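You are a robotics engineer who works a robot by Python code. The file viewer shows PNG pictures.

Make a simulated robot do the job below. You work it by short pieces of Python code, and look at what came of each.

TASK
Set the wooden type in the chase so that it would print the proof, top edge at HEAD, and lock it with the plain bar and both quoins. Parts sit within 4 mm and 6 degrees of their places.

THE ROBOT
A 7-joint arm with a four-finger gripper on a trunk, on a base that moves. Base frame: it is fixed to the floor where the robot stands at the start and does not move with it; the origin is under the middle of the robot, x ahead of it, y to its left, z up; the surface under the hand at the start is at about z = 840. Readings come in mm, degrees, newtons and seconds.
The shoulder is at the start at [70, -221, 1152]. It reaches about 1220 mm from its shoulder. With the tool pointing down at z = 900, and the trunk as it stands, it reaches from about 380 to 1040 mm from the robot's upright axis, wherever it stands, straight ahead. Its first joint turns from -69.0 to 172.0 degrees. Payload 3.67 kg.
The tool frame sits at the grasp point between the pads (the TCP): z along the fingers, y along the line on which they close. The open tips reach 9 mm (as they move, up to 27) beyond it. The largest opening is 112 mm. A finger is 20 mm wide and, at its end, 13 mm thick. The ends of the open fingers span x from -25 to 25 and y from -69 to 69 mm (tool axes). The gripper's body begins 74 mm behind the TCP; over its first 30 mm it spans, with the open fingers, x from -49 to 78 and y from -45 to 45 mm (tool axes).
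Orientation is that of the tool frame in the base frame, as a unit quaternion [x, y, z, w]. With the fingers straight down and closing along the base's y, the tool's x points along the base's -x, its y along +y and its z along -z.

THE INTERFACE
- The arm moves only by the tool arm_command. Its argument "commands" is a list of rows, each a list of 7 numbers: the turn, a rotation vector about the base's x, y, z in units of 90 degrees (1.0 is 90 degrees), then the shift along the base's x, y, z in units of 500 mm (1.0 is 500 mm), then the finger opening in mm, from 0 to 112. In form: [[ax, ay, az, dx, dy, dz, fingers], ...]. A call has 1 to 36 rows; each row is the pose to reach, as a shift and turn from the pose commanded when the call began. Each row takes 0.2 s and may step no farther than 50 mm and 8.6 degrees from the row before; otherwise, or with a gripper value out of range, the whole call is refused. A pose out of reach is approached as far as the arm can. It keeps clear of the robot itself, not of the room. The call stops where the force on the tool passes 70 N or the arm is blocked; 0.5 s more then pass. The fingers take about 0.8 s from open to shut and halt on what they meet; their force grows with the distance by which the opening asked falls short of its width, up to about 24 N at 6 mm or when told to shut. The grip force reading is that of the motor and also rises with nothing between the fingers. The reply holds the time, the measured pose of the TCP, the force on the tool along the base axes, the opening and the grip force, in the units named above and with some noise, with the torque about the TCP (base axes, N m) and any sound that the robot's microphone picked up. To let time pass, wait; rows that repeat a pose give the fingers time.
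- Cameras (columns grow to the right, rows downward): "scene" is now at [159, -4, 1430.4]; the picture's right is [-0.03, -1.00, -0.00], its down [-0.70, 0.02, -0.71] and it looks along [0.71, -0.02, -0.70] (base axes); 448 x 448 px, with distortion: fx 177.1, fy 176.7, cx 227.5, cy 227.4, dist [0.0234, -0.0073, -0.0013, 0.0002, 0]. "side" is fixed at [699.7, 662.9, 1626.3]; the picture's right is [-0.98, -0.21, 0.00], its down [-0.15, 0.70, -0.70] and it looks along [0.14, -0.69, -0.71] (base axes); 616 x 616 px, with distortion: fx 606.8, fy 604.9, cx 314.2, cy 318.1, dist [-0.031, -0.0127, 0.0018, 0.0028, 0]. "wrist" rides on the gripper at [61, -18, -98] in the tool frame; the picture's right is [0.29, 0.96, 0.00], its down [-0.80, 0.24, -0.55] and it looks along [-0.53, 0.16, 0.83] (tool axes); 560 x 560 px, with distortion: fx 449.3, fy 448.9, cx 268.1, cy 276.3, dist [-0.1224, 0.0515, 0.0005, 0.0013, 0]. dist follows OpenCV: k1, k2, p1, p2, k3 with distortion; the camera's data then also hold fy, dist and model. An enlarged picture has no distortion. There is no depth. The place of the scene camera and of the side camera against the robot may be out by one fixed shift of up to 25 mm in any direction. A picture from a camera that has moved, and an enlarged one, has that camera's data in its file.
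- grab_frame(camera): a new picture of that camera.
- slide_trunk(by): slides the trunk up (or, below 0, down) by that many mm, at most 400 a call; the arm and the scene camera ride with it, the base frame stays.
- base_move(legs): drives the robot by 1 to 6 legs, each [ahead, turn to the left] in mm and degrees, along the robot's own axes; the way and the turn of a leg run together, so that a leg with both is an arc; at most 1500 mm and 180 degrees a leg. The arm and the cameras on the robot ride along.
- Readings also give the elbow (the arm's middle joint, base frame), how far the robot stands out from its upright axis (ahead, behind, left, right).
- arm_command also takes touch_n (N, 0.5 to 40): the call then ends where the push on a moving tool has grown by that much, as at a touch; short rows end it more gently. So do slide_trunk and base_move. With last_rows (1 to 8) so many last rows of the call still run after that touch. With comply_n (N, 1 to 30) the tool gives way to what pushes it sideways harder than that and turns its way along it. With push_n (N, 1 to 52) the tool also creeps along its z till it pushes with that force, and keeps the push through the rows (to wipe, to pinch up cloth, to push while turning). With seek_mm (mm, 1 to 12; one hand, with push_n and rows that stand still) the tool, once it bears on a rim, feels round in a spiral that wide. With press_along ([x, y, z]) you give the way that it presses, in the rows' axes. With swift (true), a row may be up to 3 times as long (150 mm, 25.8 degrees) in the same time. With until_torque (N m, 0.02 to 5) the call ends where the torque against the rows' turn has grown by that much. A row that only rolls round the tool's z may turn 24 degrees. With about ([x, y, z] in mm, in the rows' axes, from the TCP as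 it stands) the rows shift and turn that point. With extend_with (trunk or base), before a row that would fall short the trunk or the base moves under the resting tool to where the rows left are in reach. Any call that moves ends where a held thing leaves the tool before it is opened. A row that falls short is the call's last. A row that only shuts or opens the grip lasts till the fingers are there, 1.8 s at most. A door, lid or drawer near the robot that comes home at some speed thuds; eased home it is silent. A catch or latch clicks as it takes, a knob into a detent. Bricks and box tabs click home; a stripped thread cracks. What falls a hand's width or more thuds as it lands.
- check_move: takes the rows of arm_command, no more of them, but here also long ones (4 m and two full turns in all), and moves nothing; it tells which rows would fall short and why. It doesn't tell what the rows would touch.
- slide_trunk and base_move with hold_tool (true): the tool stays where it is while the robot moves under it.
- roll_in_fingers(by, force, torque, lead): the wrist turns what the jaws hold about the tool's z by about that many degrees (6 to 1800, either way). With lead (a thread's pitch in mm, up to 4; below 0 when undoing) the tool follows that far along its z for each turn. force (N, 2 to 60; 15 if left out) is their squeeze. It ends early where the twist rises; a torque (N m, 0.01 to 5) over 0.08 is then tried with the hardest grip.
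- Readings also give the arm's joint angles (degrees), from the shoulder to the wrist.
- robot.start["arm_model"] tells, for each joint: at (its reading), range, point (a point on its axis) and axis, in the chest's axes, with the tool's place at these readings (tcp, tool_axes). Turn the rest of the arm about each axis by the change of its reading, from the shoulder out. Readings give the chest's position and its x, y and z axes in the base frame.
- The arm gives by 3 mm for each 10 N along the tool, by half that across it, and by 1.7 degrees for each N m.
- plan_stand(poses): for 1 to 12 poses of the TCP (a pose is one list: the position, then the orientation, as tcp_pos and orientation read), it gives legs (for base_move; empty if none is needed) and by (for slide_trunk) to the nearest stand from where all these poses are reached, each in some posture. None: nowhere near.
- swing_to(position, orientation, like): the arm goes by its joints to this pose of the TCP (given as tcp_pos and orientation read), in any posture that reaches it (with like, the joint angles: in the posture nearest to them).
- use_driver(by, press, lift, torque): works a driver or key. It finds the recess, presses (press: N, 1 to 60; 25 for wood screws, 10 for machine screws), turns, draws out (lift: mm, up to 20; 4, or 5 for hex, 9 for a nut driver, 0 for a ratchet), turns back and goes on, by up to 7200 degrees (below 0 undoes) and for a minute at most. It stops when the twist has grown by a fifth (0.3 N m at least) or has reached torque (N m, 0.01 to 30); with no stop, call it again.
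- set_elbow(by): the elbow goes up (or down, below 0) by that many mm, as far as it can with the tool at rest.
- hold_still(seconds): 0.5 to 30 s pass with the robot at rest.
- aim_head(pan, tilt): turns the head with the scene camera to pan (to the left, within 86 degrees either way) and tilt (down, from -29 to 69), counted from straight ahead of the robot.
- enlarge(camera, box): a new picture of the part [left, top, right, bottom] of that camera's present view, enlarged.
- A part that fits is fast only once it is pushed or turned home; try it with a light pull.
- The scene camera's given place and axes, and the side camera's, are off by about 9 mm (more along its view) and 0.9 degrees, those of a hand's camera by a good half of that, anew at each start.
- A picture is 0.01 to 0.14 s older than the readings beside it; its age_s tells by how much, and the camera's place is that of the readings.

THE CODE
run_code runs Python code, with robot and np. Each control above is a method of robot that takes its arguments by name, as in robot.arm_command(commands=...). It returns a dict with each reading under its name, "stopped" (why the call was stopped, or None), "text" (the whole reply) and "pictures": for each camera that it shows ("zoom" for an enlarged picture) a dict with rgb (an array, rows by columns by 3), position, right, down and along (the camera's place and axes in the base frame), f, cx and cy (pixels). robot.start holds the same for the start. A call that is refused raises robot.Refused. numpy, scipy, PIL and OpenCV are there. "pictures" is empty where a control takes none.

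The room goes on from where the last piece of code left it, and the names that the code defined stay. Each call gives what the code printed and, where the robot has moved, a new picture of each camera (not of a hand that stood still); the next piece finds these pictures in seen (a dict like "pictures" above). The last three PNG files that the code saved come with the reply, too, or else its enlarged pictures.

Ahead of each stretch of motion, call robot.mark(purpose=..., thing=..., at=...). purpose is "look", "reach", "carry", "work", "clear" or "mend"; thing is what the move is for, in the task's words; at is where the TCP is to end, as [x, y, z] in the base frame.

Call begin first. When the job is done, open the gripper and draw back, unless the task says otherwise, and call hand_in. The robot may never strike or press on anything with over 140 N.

Request:
begin()

```text
The code runs in /workdir/runs/start0.
time: 0.0
tcp_pos: [632.6, 72.7, 1091.7]
orientation: [0.0, 1.0, 0.0, 0.0]
contact_force: [-0.3, -0.7, 0.3]
ft_torque: [0.03, 0.06, 0.0]
finger_gap: 112.1
finger_force: 0.1
joint angles: [123.9, 21.0, 69.3, 107.0, 118.9, 75.3, -103.6]
elbow: [491.4, -377.1, 1421.1]
trunk travel left (down, up): [-600.0, 240.0]
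robot x, y, heading: [0.6, 0.8, -0.3]
stands out: [685.0, 280.0, 300.0, 459.0]
chest position: [0.2, -0.1, 1152.7]
chest axes: [[1.0, 0.0, -0.0002], [0.0, 1.0, 0.0003], [0.0002, -0.0003, 1.0]]
head pan, tilt: [-1.9, 44.4]
at 0 s; pictures: scene, wrist, side
```

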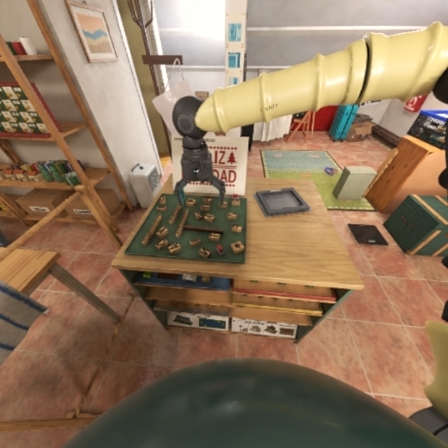

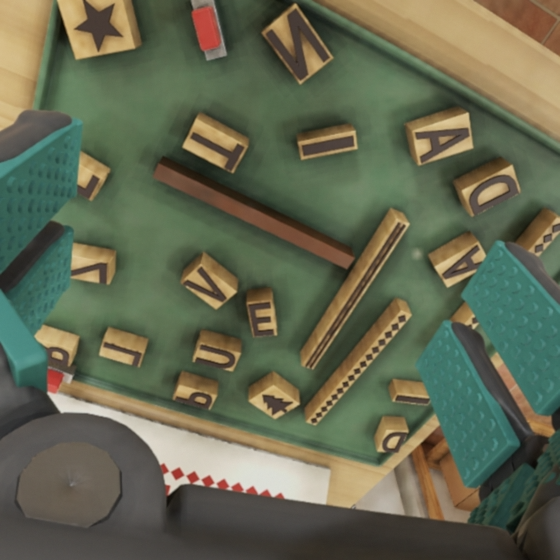

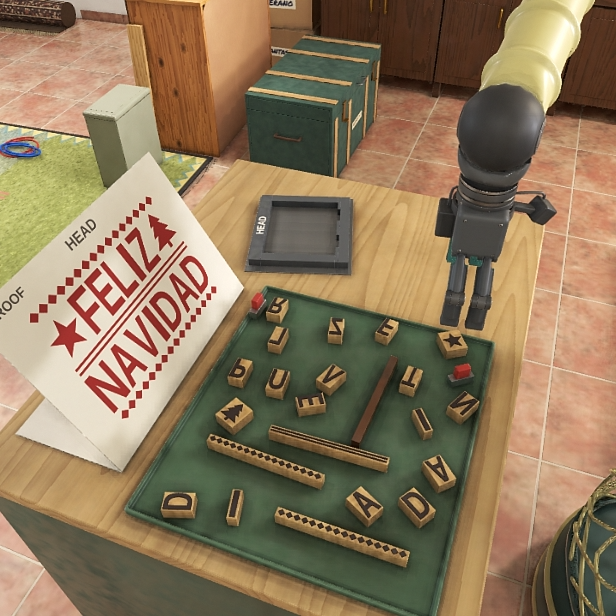

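```python
from PIL import Image
import cv2
print(robot.start.keys())
print({k:(v if k!='rgb' else v.shape) for k,v in robot.start['pictures']['side'].items()})
print(robot.start['arm_model'])
def sv(p,name):
    Image.fromarray(p['rgb']).save(name)
Z={}
for n,c,b in [('proof','side',[0,140,260,480]),('chase','side',[225,165,375,315]),('tray','side',[120,250,500,616])]:
    r=robot.enlarge(camera=c,box=b); Z[n]=r['pictures']['zoom']; sv(Z[n],n+'.png'); print(r['text'], Z[n]['rgb'].shape)
print({k:(v if k!='rgb' else v.shape) for k,v in Z['chase'].items()})
```

```text
dict_keys(['stopped', 'text', 'time', 'tcp_pos', 'orientation', 'contact_force', 'ft_torque', 'finger_gap', 'finger_force', 'joint angles', 'elbow', 'trunk travel left (down, up)', 'robot x, y, heading', 'stands out', 'chest position', 'chest axes', 'head pan, tilt', 'pictures', 'arm_model'])
{'position': array([ 699.7,  662.9, 1626.3]), 'right': array([-0.9786, -0.2057,  0.    ]), 'down': array([-0.1467,  0.6977, -0.7012]), 'along': array([ 0.1442, -0.6862, -0.713 ]), 'f': 606.8, 'cx': 314.2, 'cy': 318.1, 'fy': 604.9, 'dist': array([-0.031 , -0.0127,  0.0018,  0.0028,  0.    ]), 'model': 'radial', 'age_s': 0.128, 'rgb': (616, 616, 3)}
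{'at': [123.94, 20.99, 69.31, 107.04, 118.91, 75.27, -103.64], 'range': [[-66.0, 170.0], [-23.0, 147.0], [-147.0, 147.0], [2.0, 144.0], [-164.0, 164.0], [-115.0, 115.0], [-172.0, 172.0]], 'point': [[69.8, -135.9, 0.1], [69.8, -221.2, 0.2], [190.6, -277.0, 81.5], [489.9, -375.4, 267.5], [557.0, -234.2, 245.5], [631.2, 72.6, 162.5], [631.2, 72.6, 107.5]], 'axis': [[0.0, -1.0, 0.0003], [0.5586, -0.0002, -0.8295], [0.7744, -0.3581, 0.5216], [-0.4175, 0.3302, 0.8466], [0.2275, 0.94, -0.2544], [-0.9719, 0.2352, -0.0001], [0.0001, -0.0001, -1.0]], 'slides': [False, False, False, False, False, False, False], 'tcp': [631.3, 72.6, -59.0], 'tool_axes': [[-1.0, -0.0006, -0.0001], [-0.0006, 1.0, -0.0001], [0.0001, -0.0001, -1.0]]}
1.78 times; it has an f, cx and cy of its own (616, 616, 3)
4.07 times; it has an f, cx and cy of its own (616, 616, 3)
1.60 times; it has an f, cx and cy of its own (616, 616, 3)
{'position': array([ 699.7,  662.9, 1626.3]), 'right': array([-0.9786, -0.2057,  0.    ]), 'down': array([-0.1467,  0.6977, -0.7012]), 'along': array([ 0.1442, -0.6862, -0.713 ]), 'f': 2470.3, 'cx': 366.8, 'cy': 628.5, 'age_s': 0.128, 'rgb': (616, 616, 3)}
at 0 s; pictures: proof.png, chase.png, tray.png
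```

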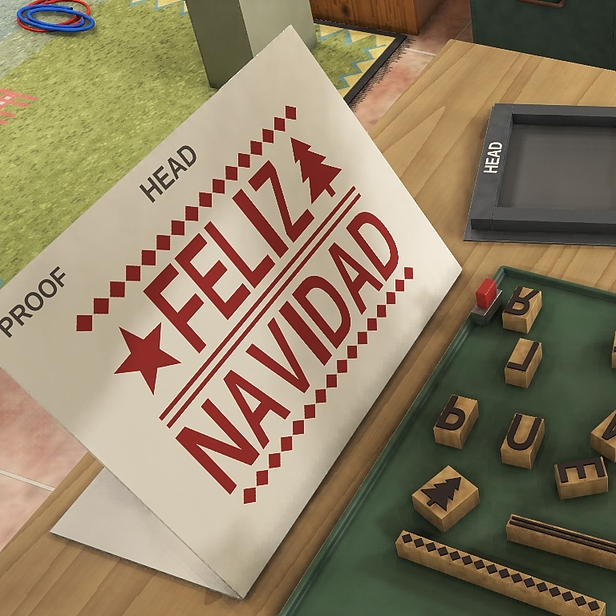

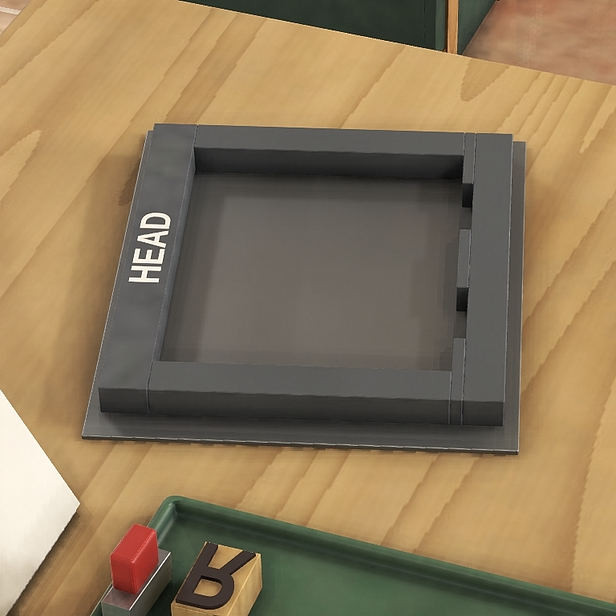

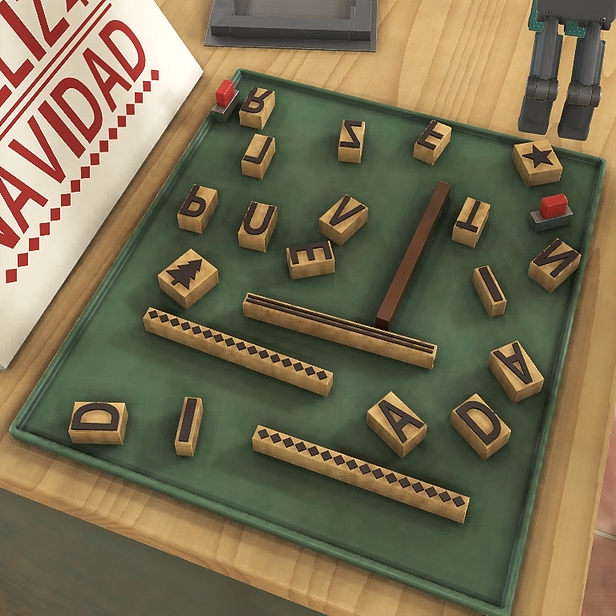

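```python
for n,c,b in [('t1','side',[230,275,370,415]),('t2','side',[360,300,500,440]),('t3','side',[140,390,340,590])]:
    r=robot.enlarge(camera=c,box=b); Z[n]=r['pictures']['zoom']; sv(Z[n],n+'.png'); print(r['text'], Z[n]['rgb'].shape)
```

```text
4.38 times; it has an f, cx and cy of its own (616, 616, 3)
4.38 times; it has an f, cx and cy of its own (616, 616, 3)
3.03 times; it has an f, cx and cy of its own (616, 616, 3)
at 0 s; pictures: t1.png, t2.png, t3.png
```

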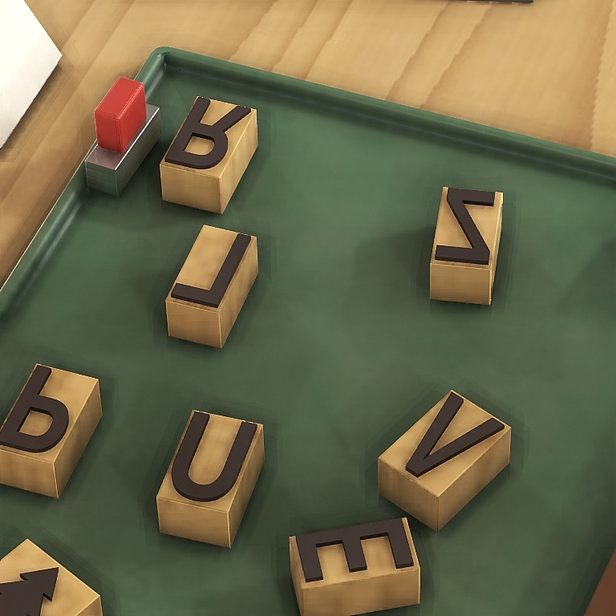

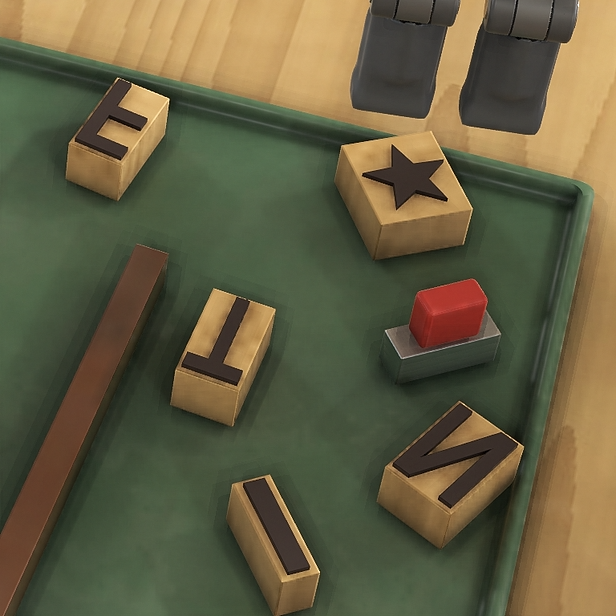

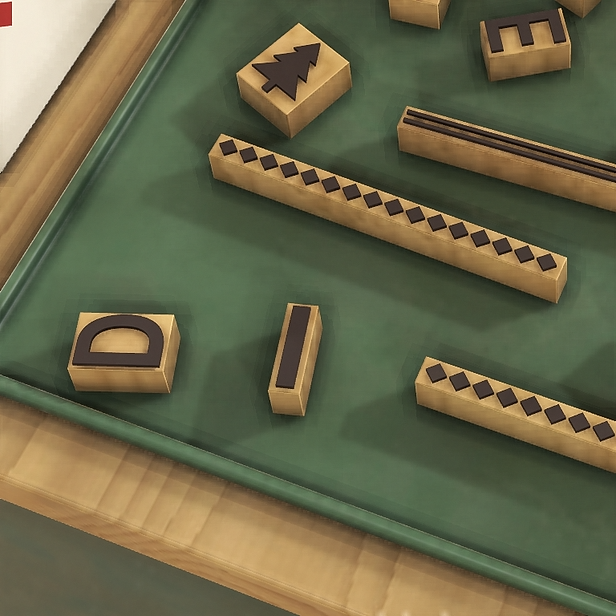

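```python
for n,c,b in [('s1','scene',[245,165,320,240]),('s2','scene',[120,170,255,305]),('s3','scene',[165,120,255,210])]:
    r=robot.enlarge(camera=c,box=b); Z[n]=r['pictures']['zoom']; sv(Z[n],n+'.png'); print(r['text'], Z[n]['rgb'].shape)
```

```text
5.98 times; it has an f, cx and cy of its own (448, 448, 3)
3.32 times; it has an f, cx and cy of its own (448, 448, 3)
4.99 times; it has an f, cx and cy of its own (448, 448, 3)
at 0 s; pictures: s1.png, s2.png, s3.png
```

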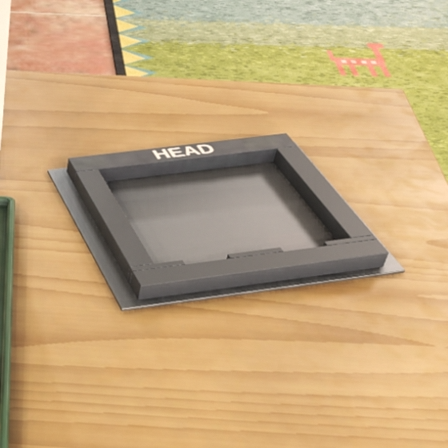

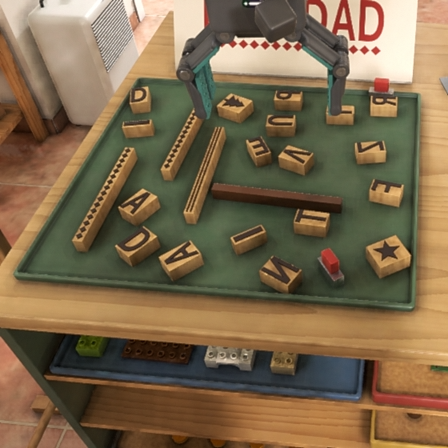

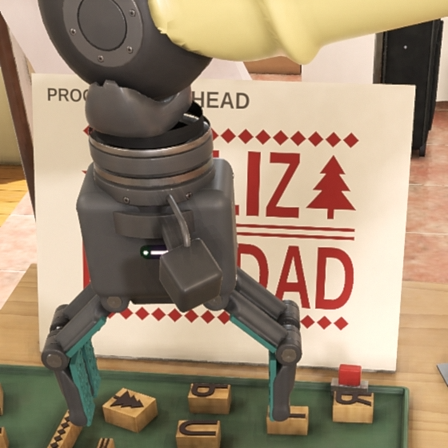

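```python
from scipy.spatial.transform import Rotation as Rot
from scipy.optimize import least_squares
import pickle
S0=robot.start['pictures']
def Rcam(p): 
    M=np.array([p['right'],p['down'],p['along']],float)
    U,_,Vt=np.linalg.svd(M); return U@Vt
def KD(p):
    K=np.array([[p['f'],0,p['cx']],[0,p.get('fy',p['f']),p['cy']],[0,0,1.]])
    return K,np.array(p.get('dist',np.zeros(5)),float)
def proj(p,X):
    X=np.atleast_2d(np.array(X,float)); K,D=KD(p)
    c=(X-p['position'])@Rcam(p).T
    x=c[:,0]/c[:,2]; y=c[:,1]/c[:,2]; r2=x*x+y*y
    k=1+D[0]*r2+D[1]*r2*r2+D[4]*r2**3
    xd=x*k+2*D[2]*x*y+D[3]*(r2+2*x*x); yd=y*k+D[2]*(r2+2*y*y)+2*D[3]*x*y
    return np.c_[K[0,0]*xd+K[0,2],K[1,1]*yd+K[1,2]]
def ray(p,uv):
    K,D=KD(p); uv=np.atleast_2d(np.array(uv,float))
    n=cv2.undistortPointsIter(uv.reshape(-1,1,2),K,D,None,None,(3,50,1e-9)).reshape(-1,2)
    d=np.c_[n,np.ones(len(n))]@Rcam(p); return d/np.linalg.norm(d,axis=1)[:,None]
def onz(p,uv,z):
    d=ray(p,uv); t=(z-p['position'][2])/d[:,2]; return p['position']+d*t[:,None]
def tri(obs):
    A=np.zeros((3,3));b=np.zeros(3)
    for p,uv in obs:
        d=ray(p,uv)[0]; M=np.eye(3)-np.outer(d,d); A+=M; b+=M@p['position']
    X=np.linalg.solve(A,b)
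    return X,[float(np.linalg.norm(np.cross(X-p['position'],ray(p,uv)[0]))) for p,uv in obs]
def ortho(p,x0,x1,y0,y1,z,s=3):
    # picture: up = +x, left = +y
    xs=x1-(np.arange(int((x1-x0)*s))+.5)/s; ys=y1-(np.arange(int((y1-y0)*s))+.5)/s
    YY,XX=np.meshgrid(ys,xs); P=np.c_[XX.ravel(),YY.ravel(),np.full(XX.size,z)]
    uv=proj(p,P).astype(np.float32)
    return cv2.remap(p['rgb'],uv[:,0].reshape(XX.shape),uv[:,1].reshape(XX.shape),cv2.INTER_CUBIC)
print({k:v for k,v in S0['wrist'].items() if k!='rgb'})
for n,c,b in [('w1','wrist',[40,0,340,300]),('w2','wrist',[280,60,560,340]),('w3','wrist',[150,220,430,500])]:
    r=robot.enlarge(camera=c,box=b); Z[n]=r['pictures']['zoom']; sv(Z[n],n+'.png'); print(r['text'], Z[n]['rgb'].shape)
print({k:v for k,v in Z['w1'].items() if k!='rgb'})
```

```text
{'position': array([ 569.9,   51.9, 1191.3]), 'right': array([-0.2896,  0.9571,  0.0011]), 'down': array([0.7976, 0.2407, 0.553 ]), 'along': array([ 0.529 ,  0.1611, -0.8332]), 'f': 449.3, 'cx': 268.1, 'cy': 276.3, 'fy': 448.9, 'dist': array([-0.1224,  0.0515,  0.0005,  0.0013,  0.    ]), 'model': 'radial', 'age_s': 0.018}
1.75 times; it has an f, cx and cy of its own (560, 560, 3)
1.88 times; it has an f, cx and cy of its own (560, 560, 3)
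1.92 times; it has an f, cx and cy of its own (560, 560, 3)
{'position': array([ 569.9,   51.9, 1191.3]), 'right': array([-0.2896,  0.9571,  0.0011]), 'down': array([0.7976, 0.2407, 0.553 ]), 'along': array([ 0.529 ,  0.1611, -0.8332]), 'f': 786.2, 'cx': 427.9, 'cy': 517.2, 'age_s': 0.018}
at 0 s; pictures: w1.png, w2.png, w3.png
```

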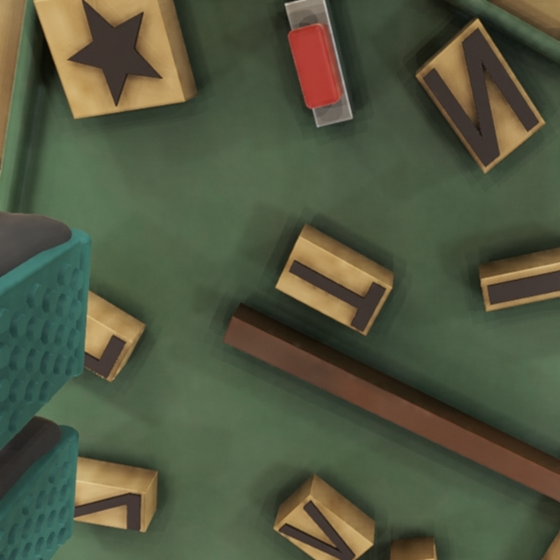

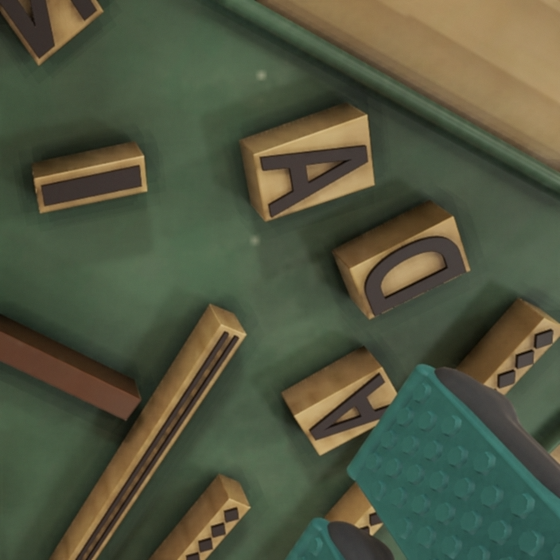

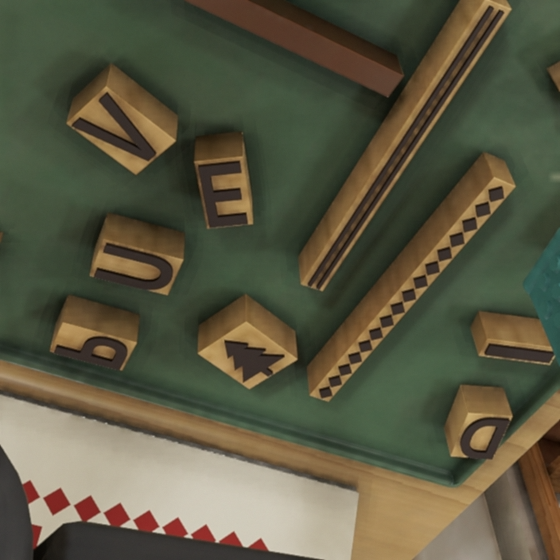

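```python
for nm,o in dict(star=[(Z['t2'],(403,177)),(Z['w1'],(114,59)),(Z['s2'],(388,252))],
   treetip=[(Z['t3'],(320,44)),(Z['w3'],(225,341))],
   dia_end=[(Z['t3'],(228,147)),(Z['w3'],(326,392))],
   dia_end2=[(Z['t3'],(547,262)),(Z['w3'],(496,193))],
   barend=[(Z['t2'],(152,249)),(Z['w1'],(230,330))],
   Icen=[(Z['t2'],(277,525)),(Z['w2'],(91,186))],
   ).items():
    print(nm,tri(o[:2]), tri(o) if len(o)>2 else '')
for nm,o in dict(c1=[(Z['chase'],(82,436)),(Z['s1'],(48,171))],c2=[(Z['chase'],(519,451)),(Z['s1'],(123,309))],c3=[(Z['chase'],(525,142)),(Z['s1'],(404,271))],
  t1=[(Z['chase'],(99,388)),(Z['s1'],(68,158))],t2=[(Z['chase'],(504,402)),(Z['s1'],(140,284))],t3=[(Z['chase'],(513,135)),(Z['s1'],(388,251))],t4=[(Z['chase'],(155,124)),(Z['s1'],(286,134))]).items():
    print(nm,tri(o))
```

```text
star (array([616.88084012, -42.40038263, 889.78728535]), [0.08913418664624706, 0.08913418664636232]) (array([617.21081756, -53.58827846, 875.35786476]), [2.5909508932869736, 6.748036372771163, 4.923539827362289])
treetip (array([916.19340866, 148.13223992, 876.97729147]), [3.9041850184318574, 3.9041850184321096]) 
dia_end (array([941.78998207, 214.67871482, 875.74454277]), [4.3021104991571315, 4.302110499157264]) 
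dia_end2 (array([781.38267658, 241.74902418, 876.50102083]), [2.4668693260293306, 2.4668693260293653]) 
barend (array([703.6565695 ,   7.03754229, 881.9896699 ]), [1.7714029825211695, 1.7714029825208724]) 
Icen (array([649.46955464, 119.85315456, 882.29692225]), [0.26733406168352697, 0.2673340616833693]) 
c1 (array([1014.26571378, -176.43634971,  856.9337809 ]), [1.1721381652880651, 1.1721381652879812])
c2 (array([ 810.61993364, -210.26349636,  856.51022995]), [2.191705941982562, 2.191705941982456])
c3 (array([ 848.17724968, -457.46134392,  859.32568982]), [2.380914988226775, 2.3809149882267064])
t1 (array([1009.3751677 , -192.91781299,  874.07714494]), [1.4022071923203854, 1.402207192320427])
t2 (array([ 820.7363306 , -223.39951282,  874.21553347]), [2.3559812283502906, 2.3559812283501436])
t3 (array([ 852.59311444, -438.92924091,  876.72869618]), [3.4026977404569676, 3.4026977404568584])
t4 (array([1041.29570336, -409.71318766,  875.19568818]), [2.076341354229483, 2.076341354229566])
at 0 s; pictures: none, as the robot has not moved
```

```python
def tiles(cam,x0,y0,x1,y1,sz,step):
    out=[]
    for y in range(y0,y1,step):
        for x in range(x0,x1,step):
            W=dict(side=616,wrist=560,scene=448)[cam]
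            xx=min(x,W-sz); yy=min(y,W-sz)
            out.append(robot.enlarge(camera=cam,box=[xx,yy,xx+sz,yy+sz])['pictures']['zoom'])
    return out
def merge(ts):
    # one large undistorted picture from enlarged tiles
    f=np.median([t['f'] for t in ts]); 
    lo=np.min([[-t['cx']/t['f'],-t['cy']/t['f']] for t in ts],0); hi=np.max([[(t['rgb'].shape[1]-t['cx'])/t['f'],(t['rgb'].shape[0]-t['cy'])/t['f']] for t in ts],0)
    W,H=((hi-lo)*f).astype(int); cx,cy=-lo*f
    acc=np.zeros((H,W,3),np.float32); ww=np.zeros((H,W),np.float32)
    for t in ts:
        s=f/t['f']; M=np.array([[s,0,cx-s*t['cx']],[0,s,cy-s*t['cy']]])
        h,w=t['rgb'].shape[:2]
        wt=np.outer(np.minimum(np.arange(h),np.arange(h)[::-1]),np.minimum(np.arange(w),np.arange(w)[::-1])).astype(np.float32)
        wt=cv2.warpAffine(wt,M,(W,H)); acc+=cv2.warpAffine(t['rgb'].astype(np.float32),M,(W,H),flags=cv2.INTER_CUBIC,borderMode=cv2.BORDER_REPLICATE)*wt[...,None]; ww+=wt
    p={k:ts[0][k] for k in ('position','right','down','along')}
    p.update(f=float(f),cx=float(cx),cy=float(cy),rgb=np.clip(acc/np.maximum(ww,1e-6)[...,None],0,255).astype(np.uint8)); return p
import time
t0=time.time()
side0=merge(tiles('side',115,175,500,616,104,90)); print(time.time()-t0, side0['rgb'].shape)
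wr0=merge(tiles('wrist',0,0,560,470,190,170)); print(time.time()-t0, wr0['rgb'].shape)
sc0=merge(tiles('scene',120,175,320,270,76,66)); print(time.time()-t0, sc0['rgb'].shape)
Image.fromarray(ortho(side0,560,1030,-120,420,877,2)).save('a.png')
Image.fromarray(ortho(wr0,560,1030,-120,420,877,2)).save('b.png')
Image.fromarray(ortho(sc0,560,1030,-120,420,877,2)).save('c.png')
```

```text
53.58681607246399 (2620, 2755, 3)
71.66764712333679 (1555, 1642, 3)
79.49706768989563 (837, 1604, 3)
at 0 s; pictures: a.png, b.png, c.png
```

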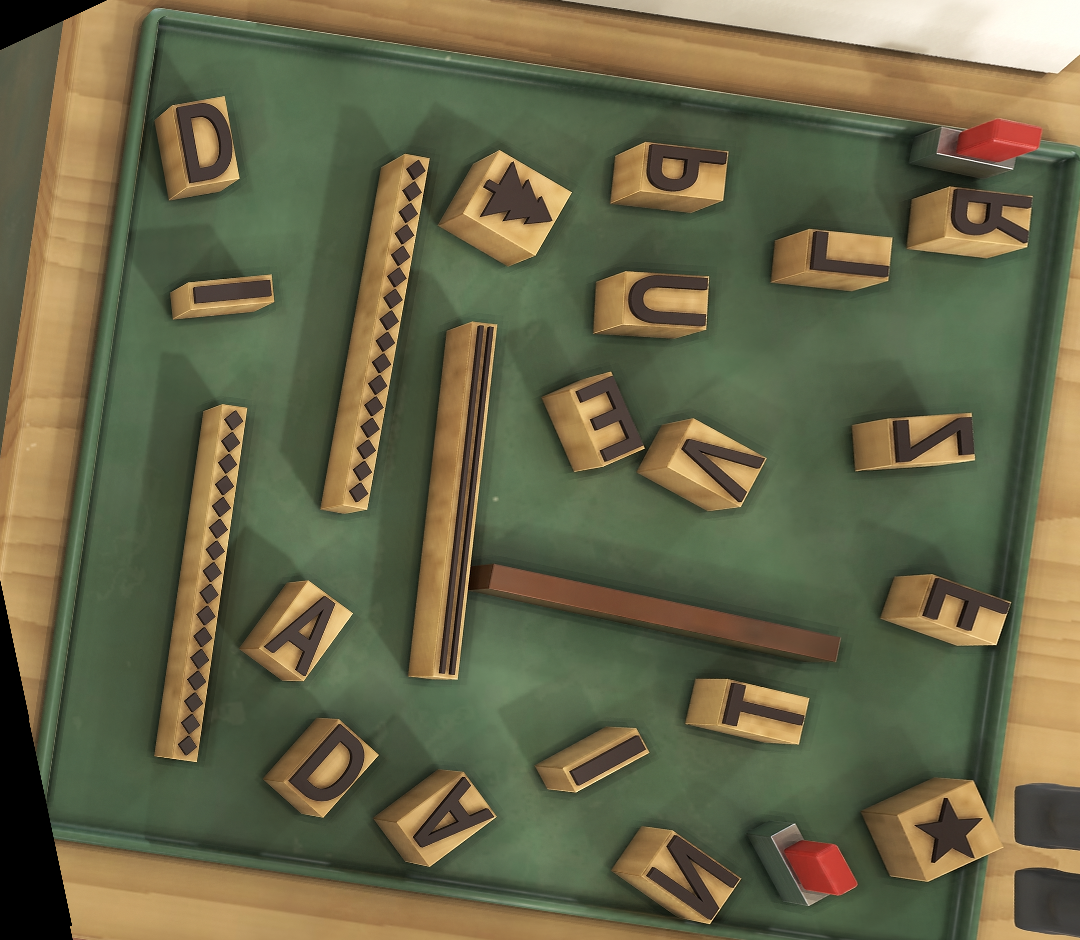

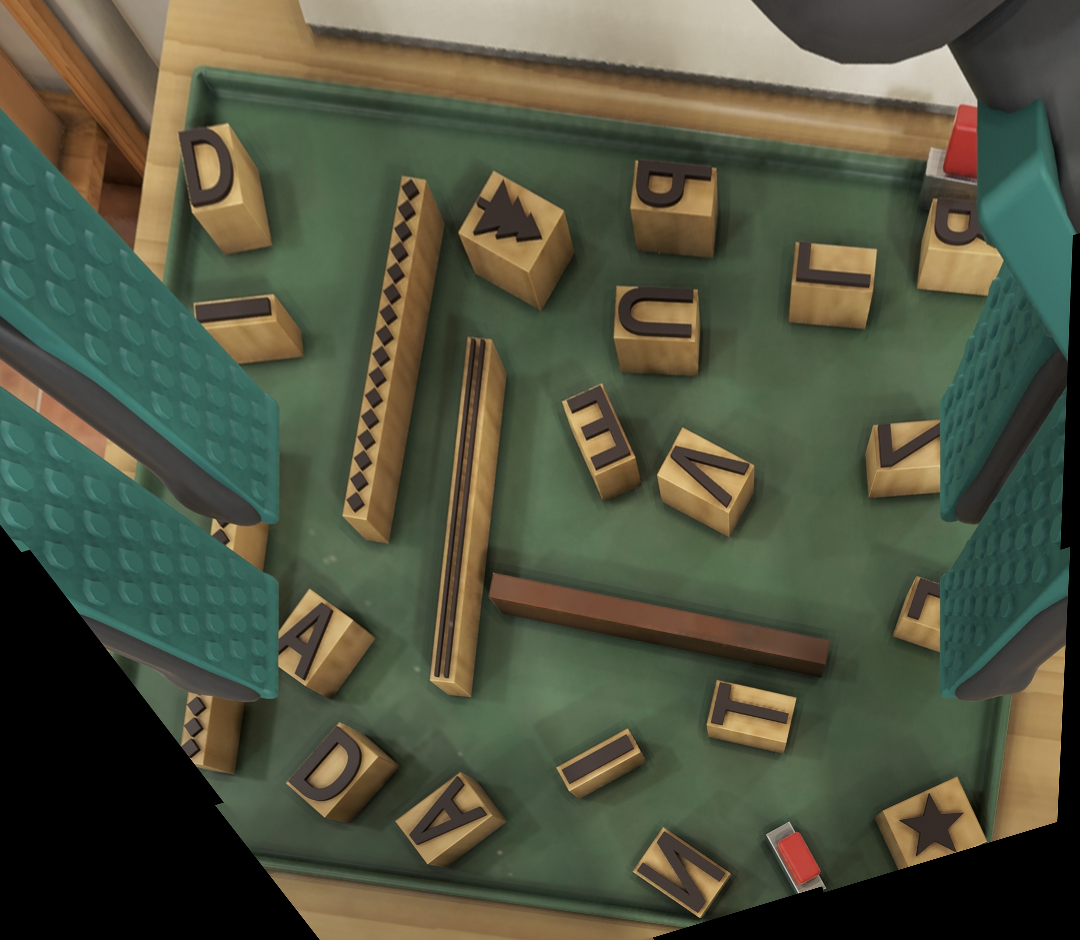

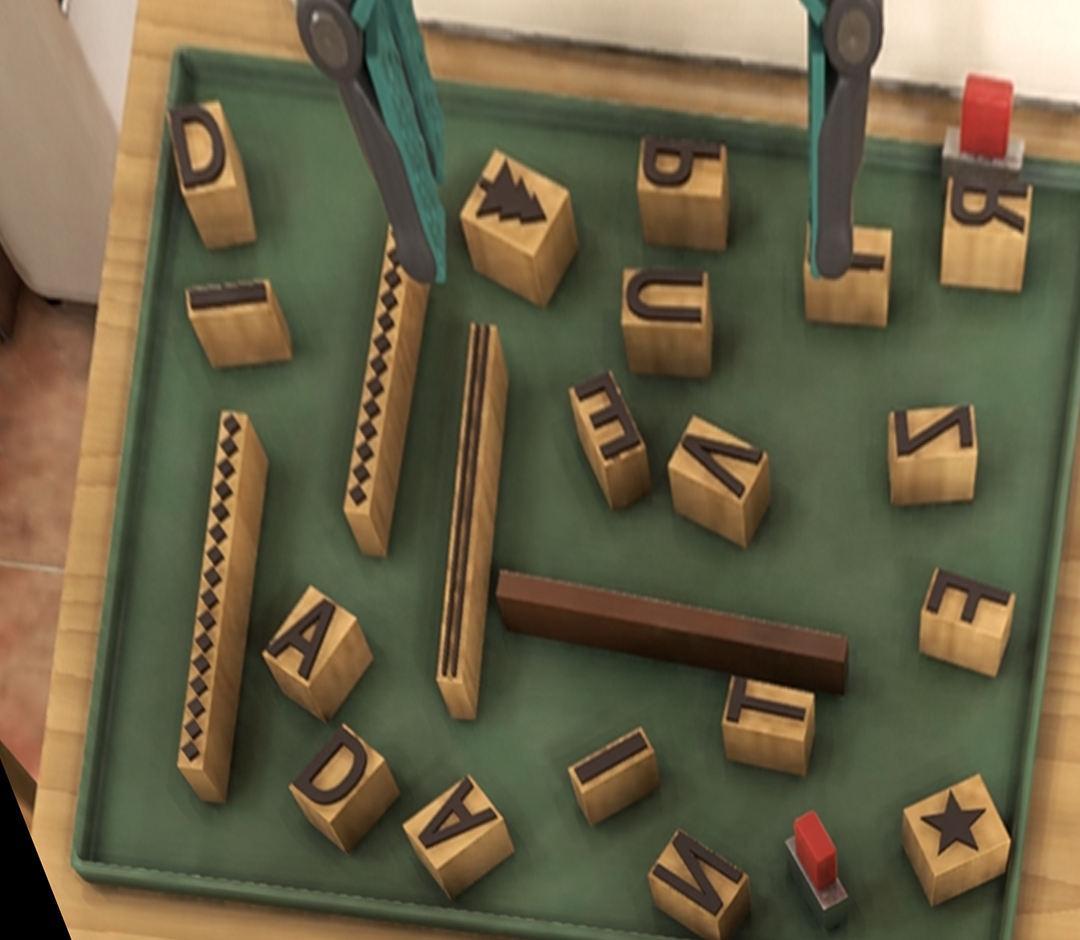

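```python
from scipy import ndimage as ndi
def glyphs(p,x0,x1,y0,y1,z,s=3,amin=15):
    im=ortho(p,x0,x1,y0,y1,z,s).astype(float); R,G,B=im[...,0],im[...,1],im[...,2]
    m=(R>G-1)&(R<105)&(B>0.62*R)&(R>15)
    m=ndi.binary_opening(m,iterations=1)
    lab,n=ndi.label(m); out=[]
    for i,sl in enumerate(ndi.find_objects(lab)):
        mm=lab[sl]==i+1; a=mm.sum()/s/s
        if a<amin or a>900: continue
        r,c=np.nonzero(mm); r=r+sl[0].start; c=c+sl[1].start
        out.append((x1-(r.mean()+.5)/s,y1-(c.mean()+.5)/s,a))
    return np.array(out),m
G={}
ms=[]
for n,p in dict(side=side0,wr=wr0,sc=sc0).items():
    G[n],m=glyphs(p,560,1030,-120,420,877); ms.append(m); print(n,len(G[n])); 
    print(np.round(G[n][G[n][:,2]>70],1))
Image.fromarray((np.stack(ms,-1)*255).astype(np.uint8)).resize((1080,940)).save('a.png')
```

```text
side 61
[[ 9.594e+02  3.178e+02  5.140e+02]
 [ 9.474e+02  8.010e+01  4.161e+02]
 [ 9.457e+02 -6.540e+01  2.002e+02]
 [ 9.301e+02  1.620e+02  4.842e+02]
 [ 9.234e+02 -7.450e+01  5.074e+02]
 [ 8.992e+02 -9.000e-01  2.683e+02]
 [ 8.800e+02  8.700e+01  4.347e+02]
 [ 8.842e+02  3.039e+02  2.903e+02]
 [ 8.538e+02  4.162e+02  3.726e+02]
 [ 7.790e+02  1.891e+02  3.309e+02]
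 [ 7.793e+02  1.841e+02  3.038e+02]
 [ 8.215e+02  1.130e+02  4.540e+02]
 [ 8.106e+02 -4.710e+01  3.693e+02]
 [ 7.979e+02  5.930e+01  3.564e+02]
 [ 7.289e+02 -6.160e+01  3.657e+02]
 [ 7.133e+02  2.672e+02  4.002e+02]
 [ 6.754e+02  4.280e+01  2.684e+02]
 [ 6.465e+02  2.546e+02  4.962e+02]
 [ 6.498e+02  1.160e+02  2.896e+02]
 [ 6.210e+02  1.945e+02  3.923e+02]
 [ 6.136e+02 -5.530e+01  3.452e+02]
 [ 5.911e+02  7.330e+01  5.761e+02]]
wr 50
[[ 994.7  369.2  281.9]
 [1006.9  353.4  349.2]
 [ 988.1  395.8  113. ]
 [ 977.4  -31.1  123.3]
 [ 947.4  317.7  485.8]
 [ 932.8 -117.4  164.9]
 [ 940.7   86.1  412.9]
 [ 925.4  -57.1  510.4]
 [ 921.4  166.9  443.2]
 [ 894.1    7.3  266.9]
 [ 874.9   92.9  418.2]
 [ 875.2  303.8  275.9]
 [ 774.2  192.7  259.3]
 [ 788.   186.5  247.4]
 [ 817.4  119.4  396.4]
 [ 807.7  -30.6  244.6]
 [ 795.3   66.2  323.8]
 [ 731.9  -41.5  142. ]
 [ 711.3  266.7  349.8]
 [ 696.5  333.8  891.6]
 [ 675.9   49.3  251.1]
 [ 646.6  256.2  504.6]
 [ 650.4  121.1  269.8]
 [ 622.   197.6  378. ]
 [ 616.6  -46.5  331.1]
 [ 593.9   79.3  515.6]]
sc 42
[[1008.1  138.7  106.2]
 [ 998.6   60.6  183.3]
 [ 984.9  -42.3   73.6]
 [ 960.5  323.5  387.3]
 [ 954.6   81.2  367.9]
 [ 937.5  -71.2  695. ]
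 [ 930.4  164.7  311.3]
 [ 886.9   88.3  321.1]
 [ 883.7  306.3  271.2]
 [ 826.   114.5  343.1]
 [ 815.9  -46.1  235.8]
 [ 801.2   59.5  195.2]
 [ 734.9  -63.4  301.6]
 [ 727.5   77.2  247.6]
 [ 711.7  266.9  256.2]
 [ 718.6  285.9   77.2]
 [ 678.9   43.3  160.7]
 [ 646.7  254.9  413.2]
 [ 651.   114.6  192.6]
 [ 621.1  193.1  257.2]
 [ 617.7  -57.4  250.2]
 [ 595.2   69.9  484.9]]
at 0 s; pictures: a.png
```

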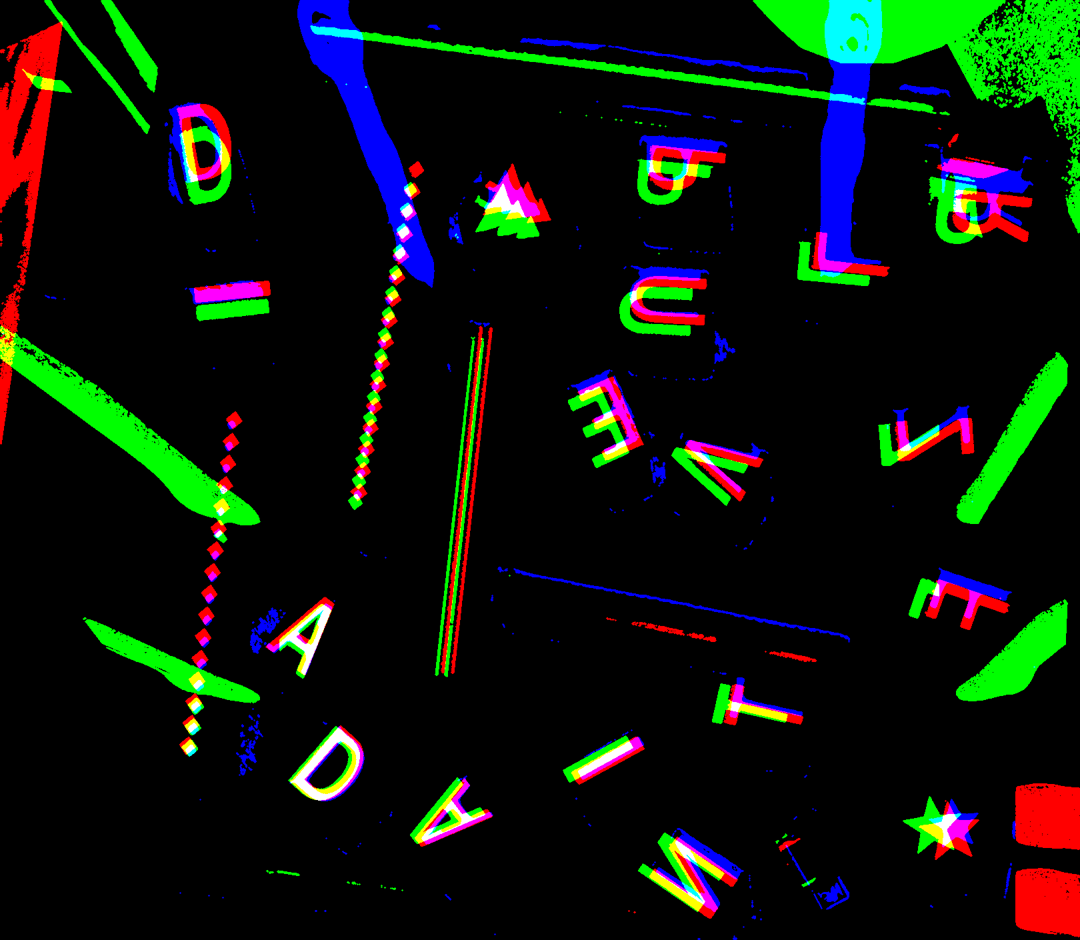

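```python
cen={'D1':[(959.4,317.8),(947.4,317.7),(960.5,323.5)],'P':[(947.4,80.1),(940.7,86.1),None],'tree':[(930.1,162.0),(921.4,166.9),(930.4,164.7)],
'L':[(899.2,-.9),(894.1,7.3),None],'U':[(880,87),(874.9,92.9),None],'I2':[(884.2,303.9),(875.2,303.8),(883.7,306.3)],'E':[(821.5,113),(817.4,119.4),None],
'V':[(797.9,59.3),(795.3,66.2),(801.2,59.5)],'A1':[(713.3,267.2),None,(711.7,266.9)],'T':[(675.4,42.8),(675.9,49.3),None],'D2':[(646.5,254.6),(646.6,256.2),(646.7,254.9)],
'I1':[(649.8,116),(650.4,121.1),(651,114.6)],'A2':[(621,194.5),(622,197.6),(621.1,193.1)],'star':[(613.6,-55.3),(616.6,-46.5),(617.7,-57.4)],'N':[(591.1,73.3),(593.9,79.3),(595.2,69.9)]}
cams0=[side0,wr0,sc0]
def adj(p,d):
    q=dict(p); R=Rot.from_rotvec(np.radians(d[3:6])).as_matrix(); M=Rcam(p)@R.T
    q['position']=np.array(p['position'])+d[:3]; q['right'],q['down'],q['along']=M; return q
OB=[(k,j,proj(cams0[j],[*v[j],877])[0]) for k,v in cen.items() for j in range(3) if v[j] is not None]
keys=list(cen)
CH=[[(82,436),(48,171)],[(519,451),(123,309)],[(525,142),(404,271)],[(99,388),(68,158)],[(504,402),(140,284)],[(513,135),(388,251)],[(155,124),(286,134)]]
def res(v):
    d=v[:18].reshape(3,6); sh=v[18:21]; z=v[21]; P=v[22:22+2*len(keys)].reshape(-1,2); C=v[22+2*len(keys):-2].reshape(-1,2); zc=v[-2:]
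    cs=[adj(cams0[j],d[j]) for j in range(3)]; r=[]
    for k,j,uv in OB: r+=list((onz(cs[j],uv,z)[0,:2]-P[keys.index(k)])/[.4,.4,1.2][j])
    a=adj(Z['chase'],d[0]); b=adj(Z['s1'],d[2])
    for i,(u1,u2) in enumerate(CH):
        zz=zc[0] if i<3 else zc[1]
        r+=list((onz(a,u1,zz)[0,:2]-C[i])/.8)+list((onz(b,u2,zz)[0,:2]-C[i])/1.5)
    r+=list((d[0,:3]-sh)/6)+list((d[2,:3]-sh)/6)+list(sh/12)+list(d[1,:3]/3)+list(d[0,3:]/.55)+list(d[2,3:]/.55)+list(d[1,3:]/.3)
    return np.array(r)
v0=np.r_[np.zeros(21),877,np.ravel([cen[k][0] for k in keys]),np.ravel([onz(Z['chase'],c[0],870)[0,:2] for c in CH]),857,875]
s=least_squares(res,v0); v=s.x
np.set_printoptions(suppress=True,precision=2,linewidth=160)
print(s.cost,v[:18].reshape(3,6),v[18:22],v[-2:]); print(dict(zip(keys,np.round(v[22:22+2*len(keys)].reshape(-1,2),1).tolist()))); print(v[22+2*len(keys):-2].reshape(-1,2))
print(np.sqrt(np.diag(np.linalg.inv(s.jac.T@s.jac)))[:24]); print(s.fun)
dS,dW,dC=v[:18].reshape(3,6); zg=v[21]
```

```text
15.792004307397098 [[-4.35 16.32 -9.14 -0.38 -0.38  0.44]
 [ 0.13 -0.92  0.46  0.37 -0.2   0.01]
 [-0.41 16.91 -7.27 -0.21 -0.04 -0.6 ]] [ -2.11  14.77  -7.3  868.01] [843.95 861.34]
{'D1': [964.0, 329.6], 'P': [954.6, 88.9], 'tree': [935.7, 172.2], 'L': [906.2, 7.1], 'U': [886.4, 95.8], 'I2': [888.4, 314.9], 'E': [827.1, 122.6], 'V': [803.9, 67.9], 'A1': [716.9, 277.3], 'T': [680.6, 50.6], 'D2': [650.3, 264.5], 'I1': [654.3, 124.6], 'A2': [624.9, 203.7], 'star': [619.2, -48.3], 'N': [595.9, 81.3]}
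[[1025.3  -173.76]
 [ 818.46 -206.51]
 [ 859.29 -462.23]
 [1020.31 -190.23]
 [ 828.91 -220.15]
 [ 863.66 -442.43]
 [1055.14 -412.59]]
[4.41 6.64 5.41 0.14 0.14 0.23 2.92 2.93 2.93 0.11 0.13 0.22 4.95 3.92 4.59 0.13 0.17 0.24 5.2  5.57 5.62 4.44 5.01 4.16]
[ 0.11 -0.45 -0.55  0.14  1.33  0.92 -0.81  0.81  0.81 -0.81  0.84 -0.43 -0.52  0.47 -0.98 -0.12  0.54 -0.03 -0.54  0.03 -0.52  0.57  0.52 -0.57  0.15  0.31
 -0.16 -0.12  0.05 -0.56 -0.1  -1.    0.1   1.   -0.31 -0.14  0.23  0.12  0.22  0.04  0.33  0.19 -0.99 -0.57  0.26  0.52 -0.26 -0.52 -0.55 -0.4   0.52  0.21
  0.08  0.58  0.28  0.18 -0.12 -0.2  -0.49  0.06  0.06  0.06  0.12 -0.03 -0.54 -0.07  0.13 -0.55 -0.07  0.34 -0.19  0.61 -0.3   0.26 -0.1  -0.02  1.2  -0.73
  0.22 -0.03 -0.42  0.05 -0.05  0.01  0.1  -0.01  0.13 -0.45 -0.24  0.85  0.12  0.09 -0.23 -0.17 -0.27  0.05  0.51 -0.09 -0.62  0.37  1.16 -0.7   0.3   0.12
 -0.57 -0.22 -0.37  0.26 -0.31  0.28  0.36  0.   -0.18  1.23 -0.61  0.04 -0.31  0.15 -0.69 -0.69  0.8  -0.38 -0.08 -1.09  1.24 -0.66  0.04]
at 0 s; pictures: none, as the robot has not moved
```

```python
from PIL import ImageDraw
sideA=adj(side0,dS); wrA=adj(wr0,dW); scA=adj(sc0,dC)
def grid(im,x0,x1,y0,y1,s,step=10):
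    I=Image.fromarray(im); d=ImageDraw.Draw(I,'RGBA')
    for x in np.arange(np.ceil(x0/step)*step,x1,step):
        r=(x1-x)*s; d.line([(0,r),(I.width,r)],fill=(0,255,255,50)); d.text((1,r),str(int(x)),fill=(255,255,0,255))
    for y in np.arange(np.ceil(y0/step)*step,y1,step):
        c=(y1-y)*s; d.line([(c,0),(c,I.height)],fill=(0,255,255,50)); d.text((c,1),str(int(y)),fill=(255,255,0,255))
    return I
def og(p,x0,x1,y0,y1,z,s,name,step=10): grid(ortho(p,x0,x1,y0,y1,z,s),x0,x1,y0,y1,s,step).save(name)
og(sideA,800,1080,-480,-160,861.3,3.5,'a.png',20)
c1=robot.enlarge(camera='side',box=[280,180,384,284])['pictures']['zoom']; Image.fromarray(c1['rgb']).resize((1232,1232),Image.LANCZOS).save('b.png')
q1=robot.enlarge(camera='side',box=[420,320,524,424])['pictures']['zoom']; Image.fromarray(q1['rgb']).resize((1232,1232),Image.LANCZOS).save('c.png')
```

```text
at 0 s; pictures: a.png, b.png, c.png
```

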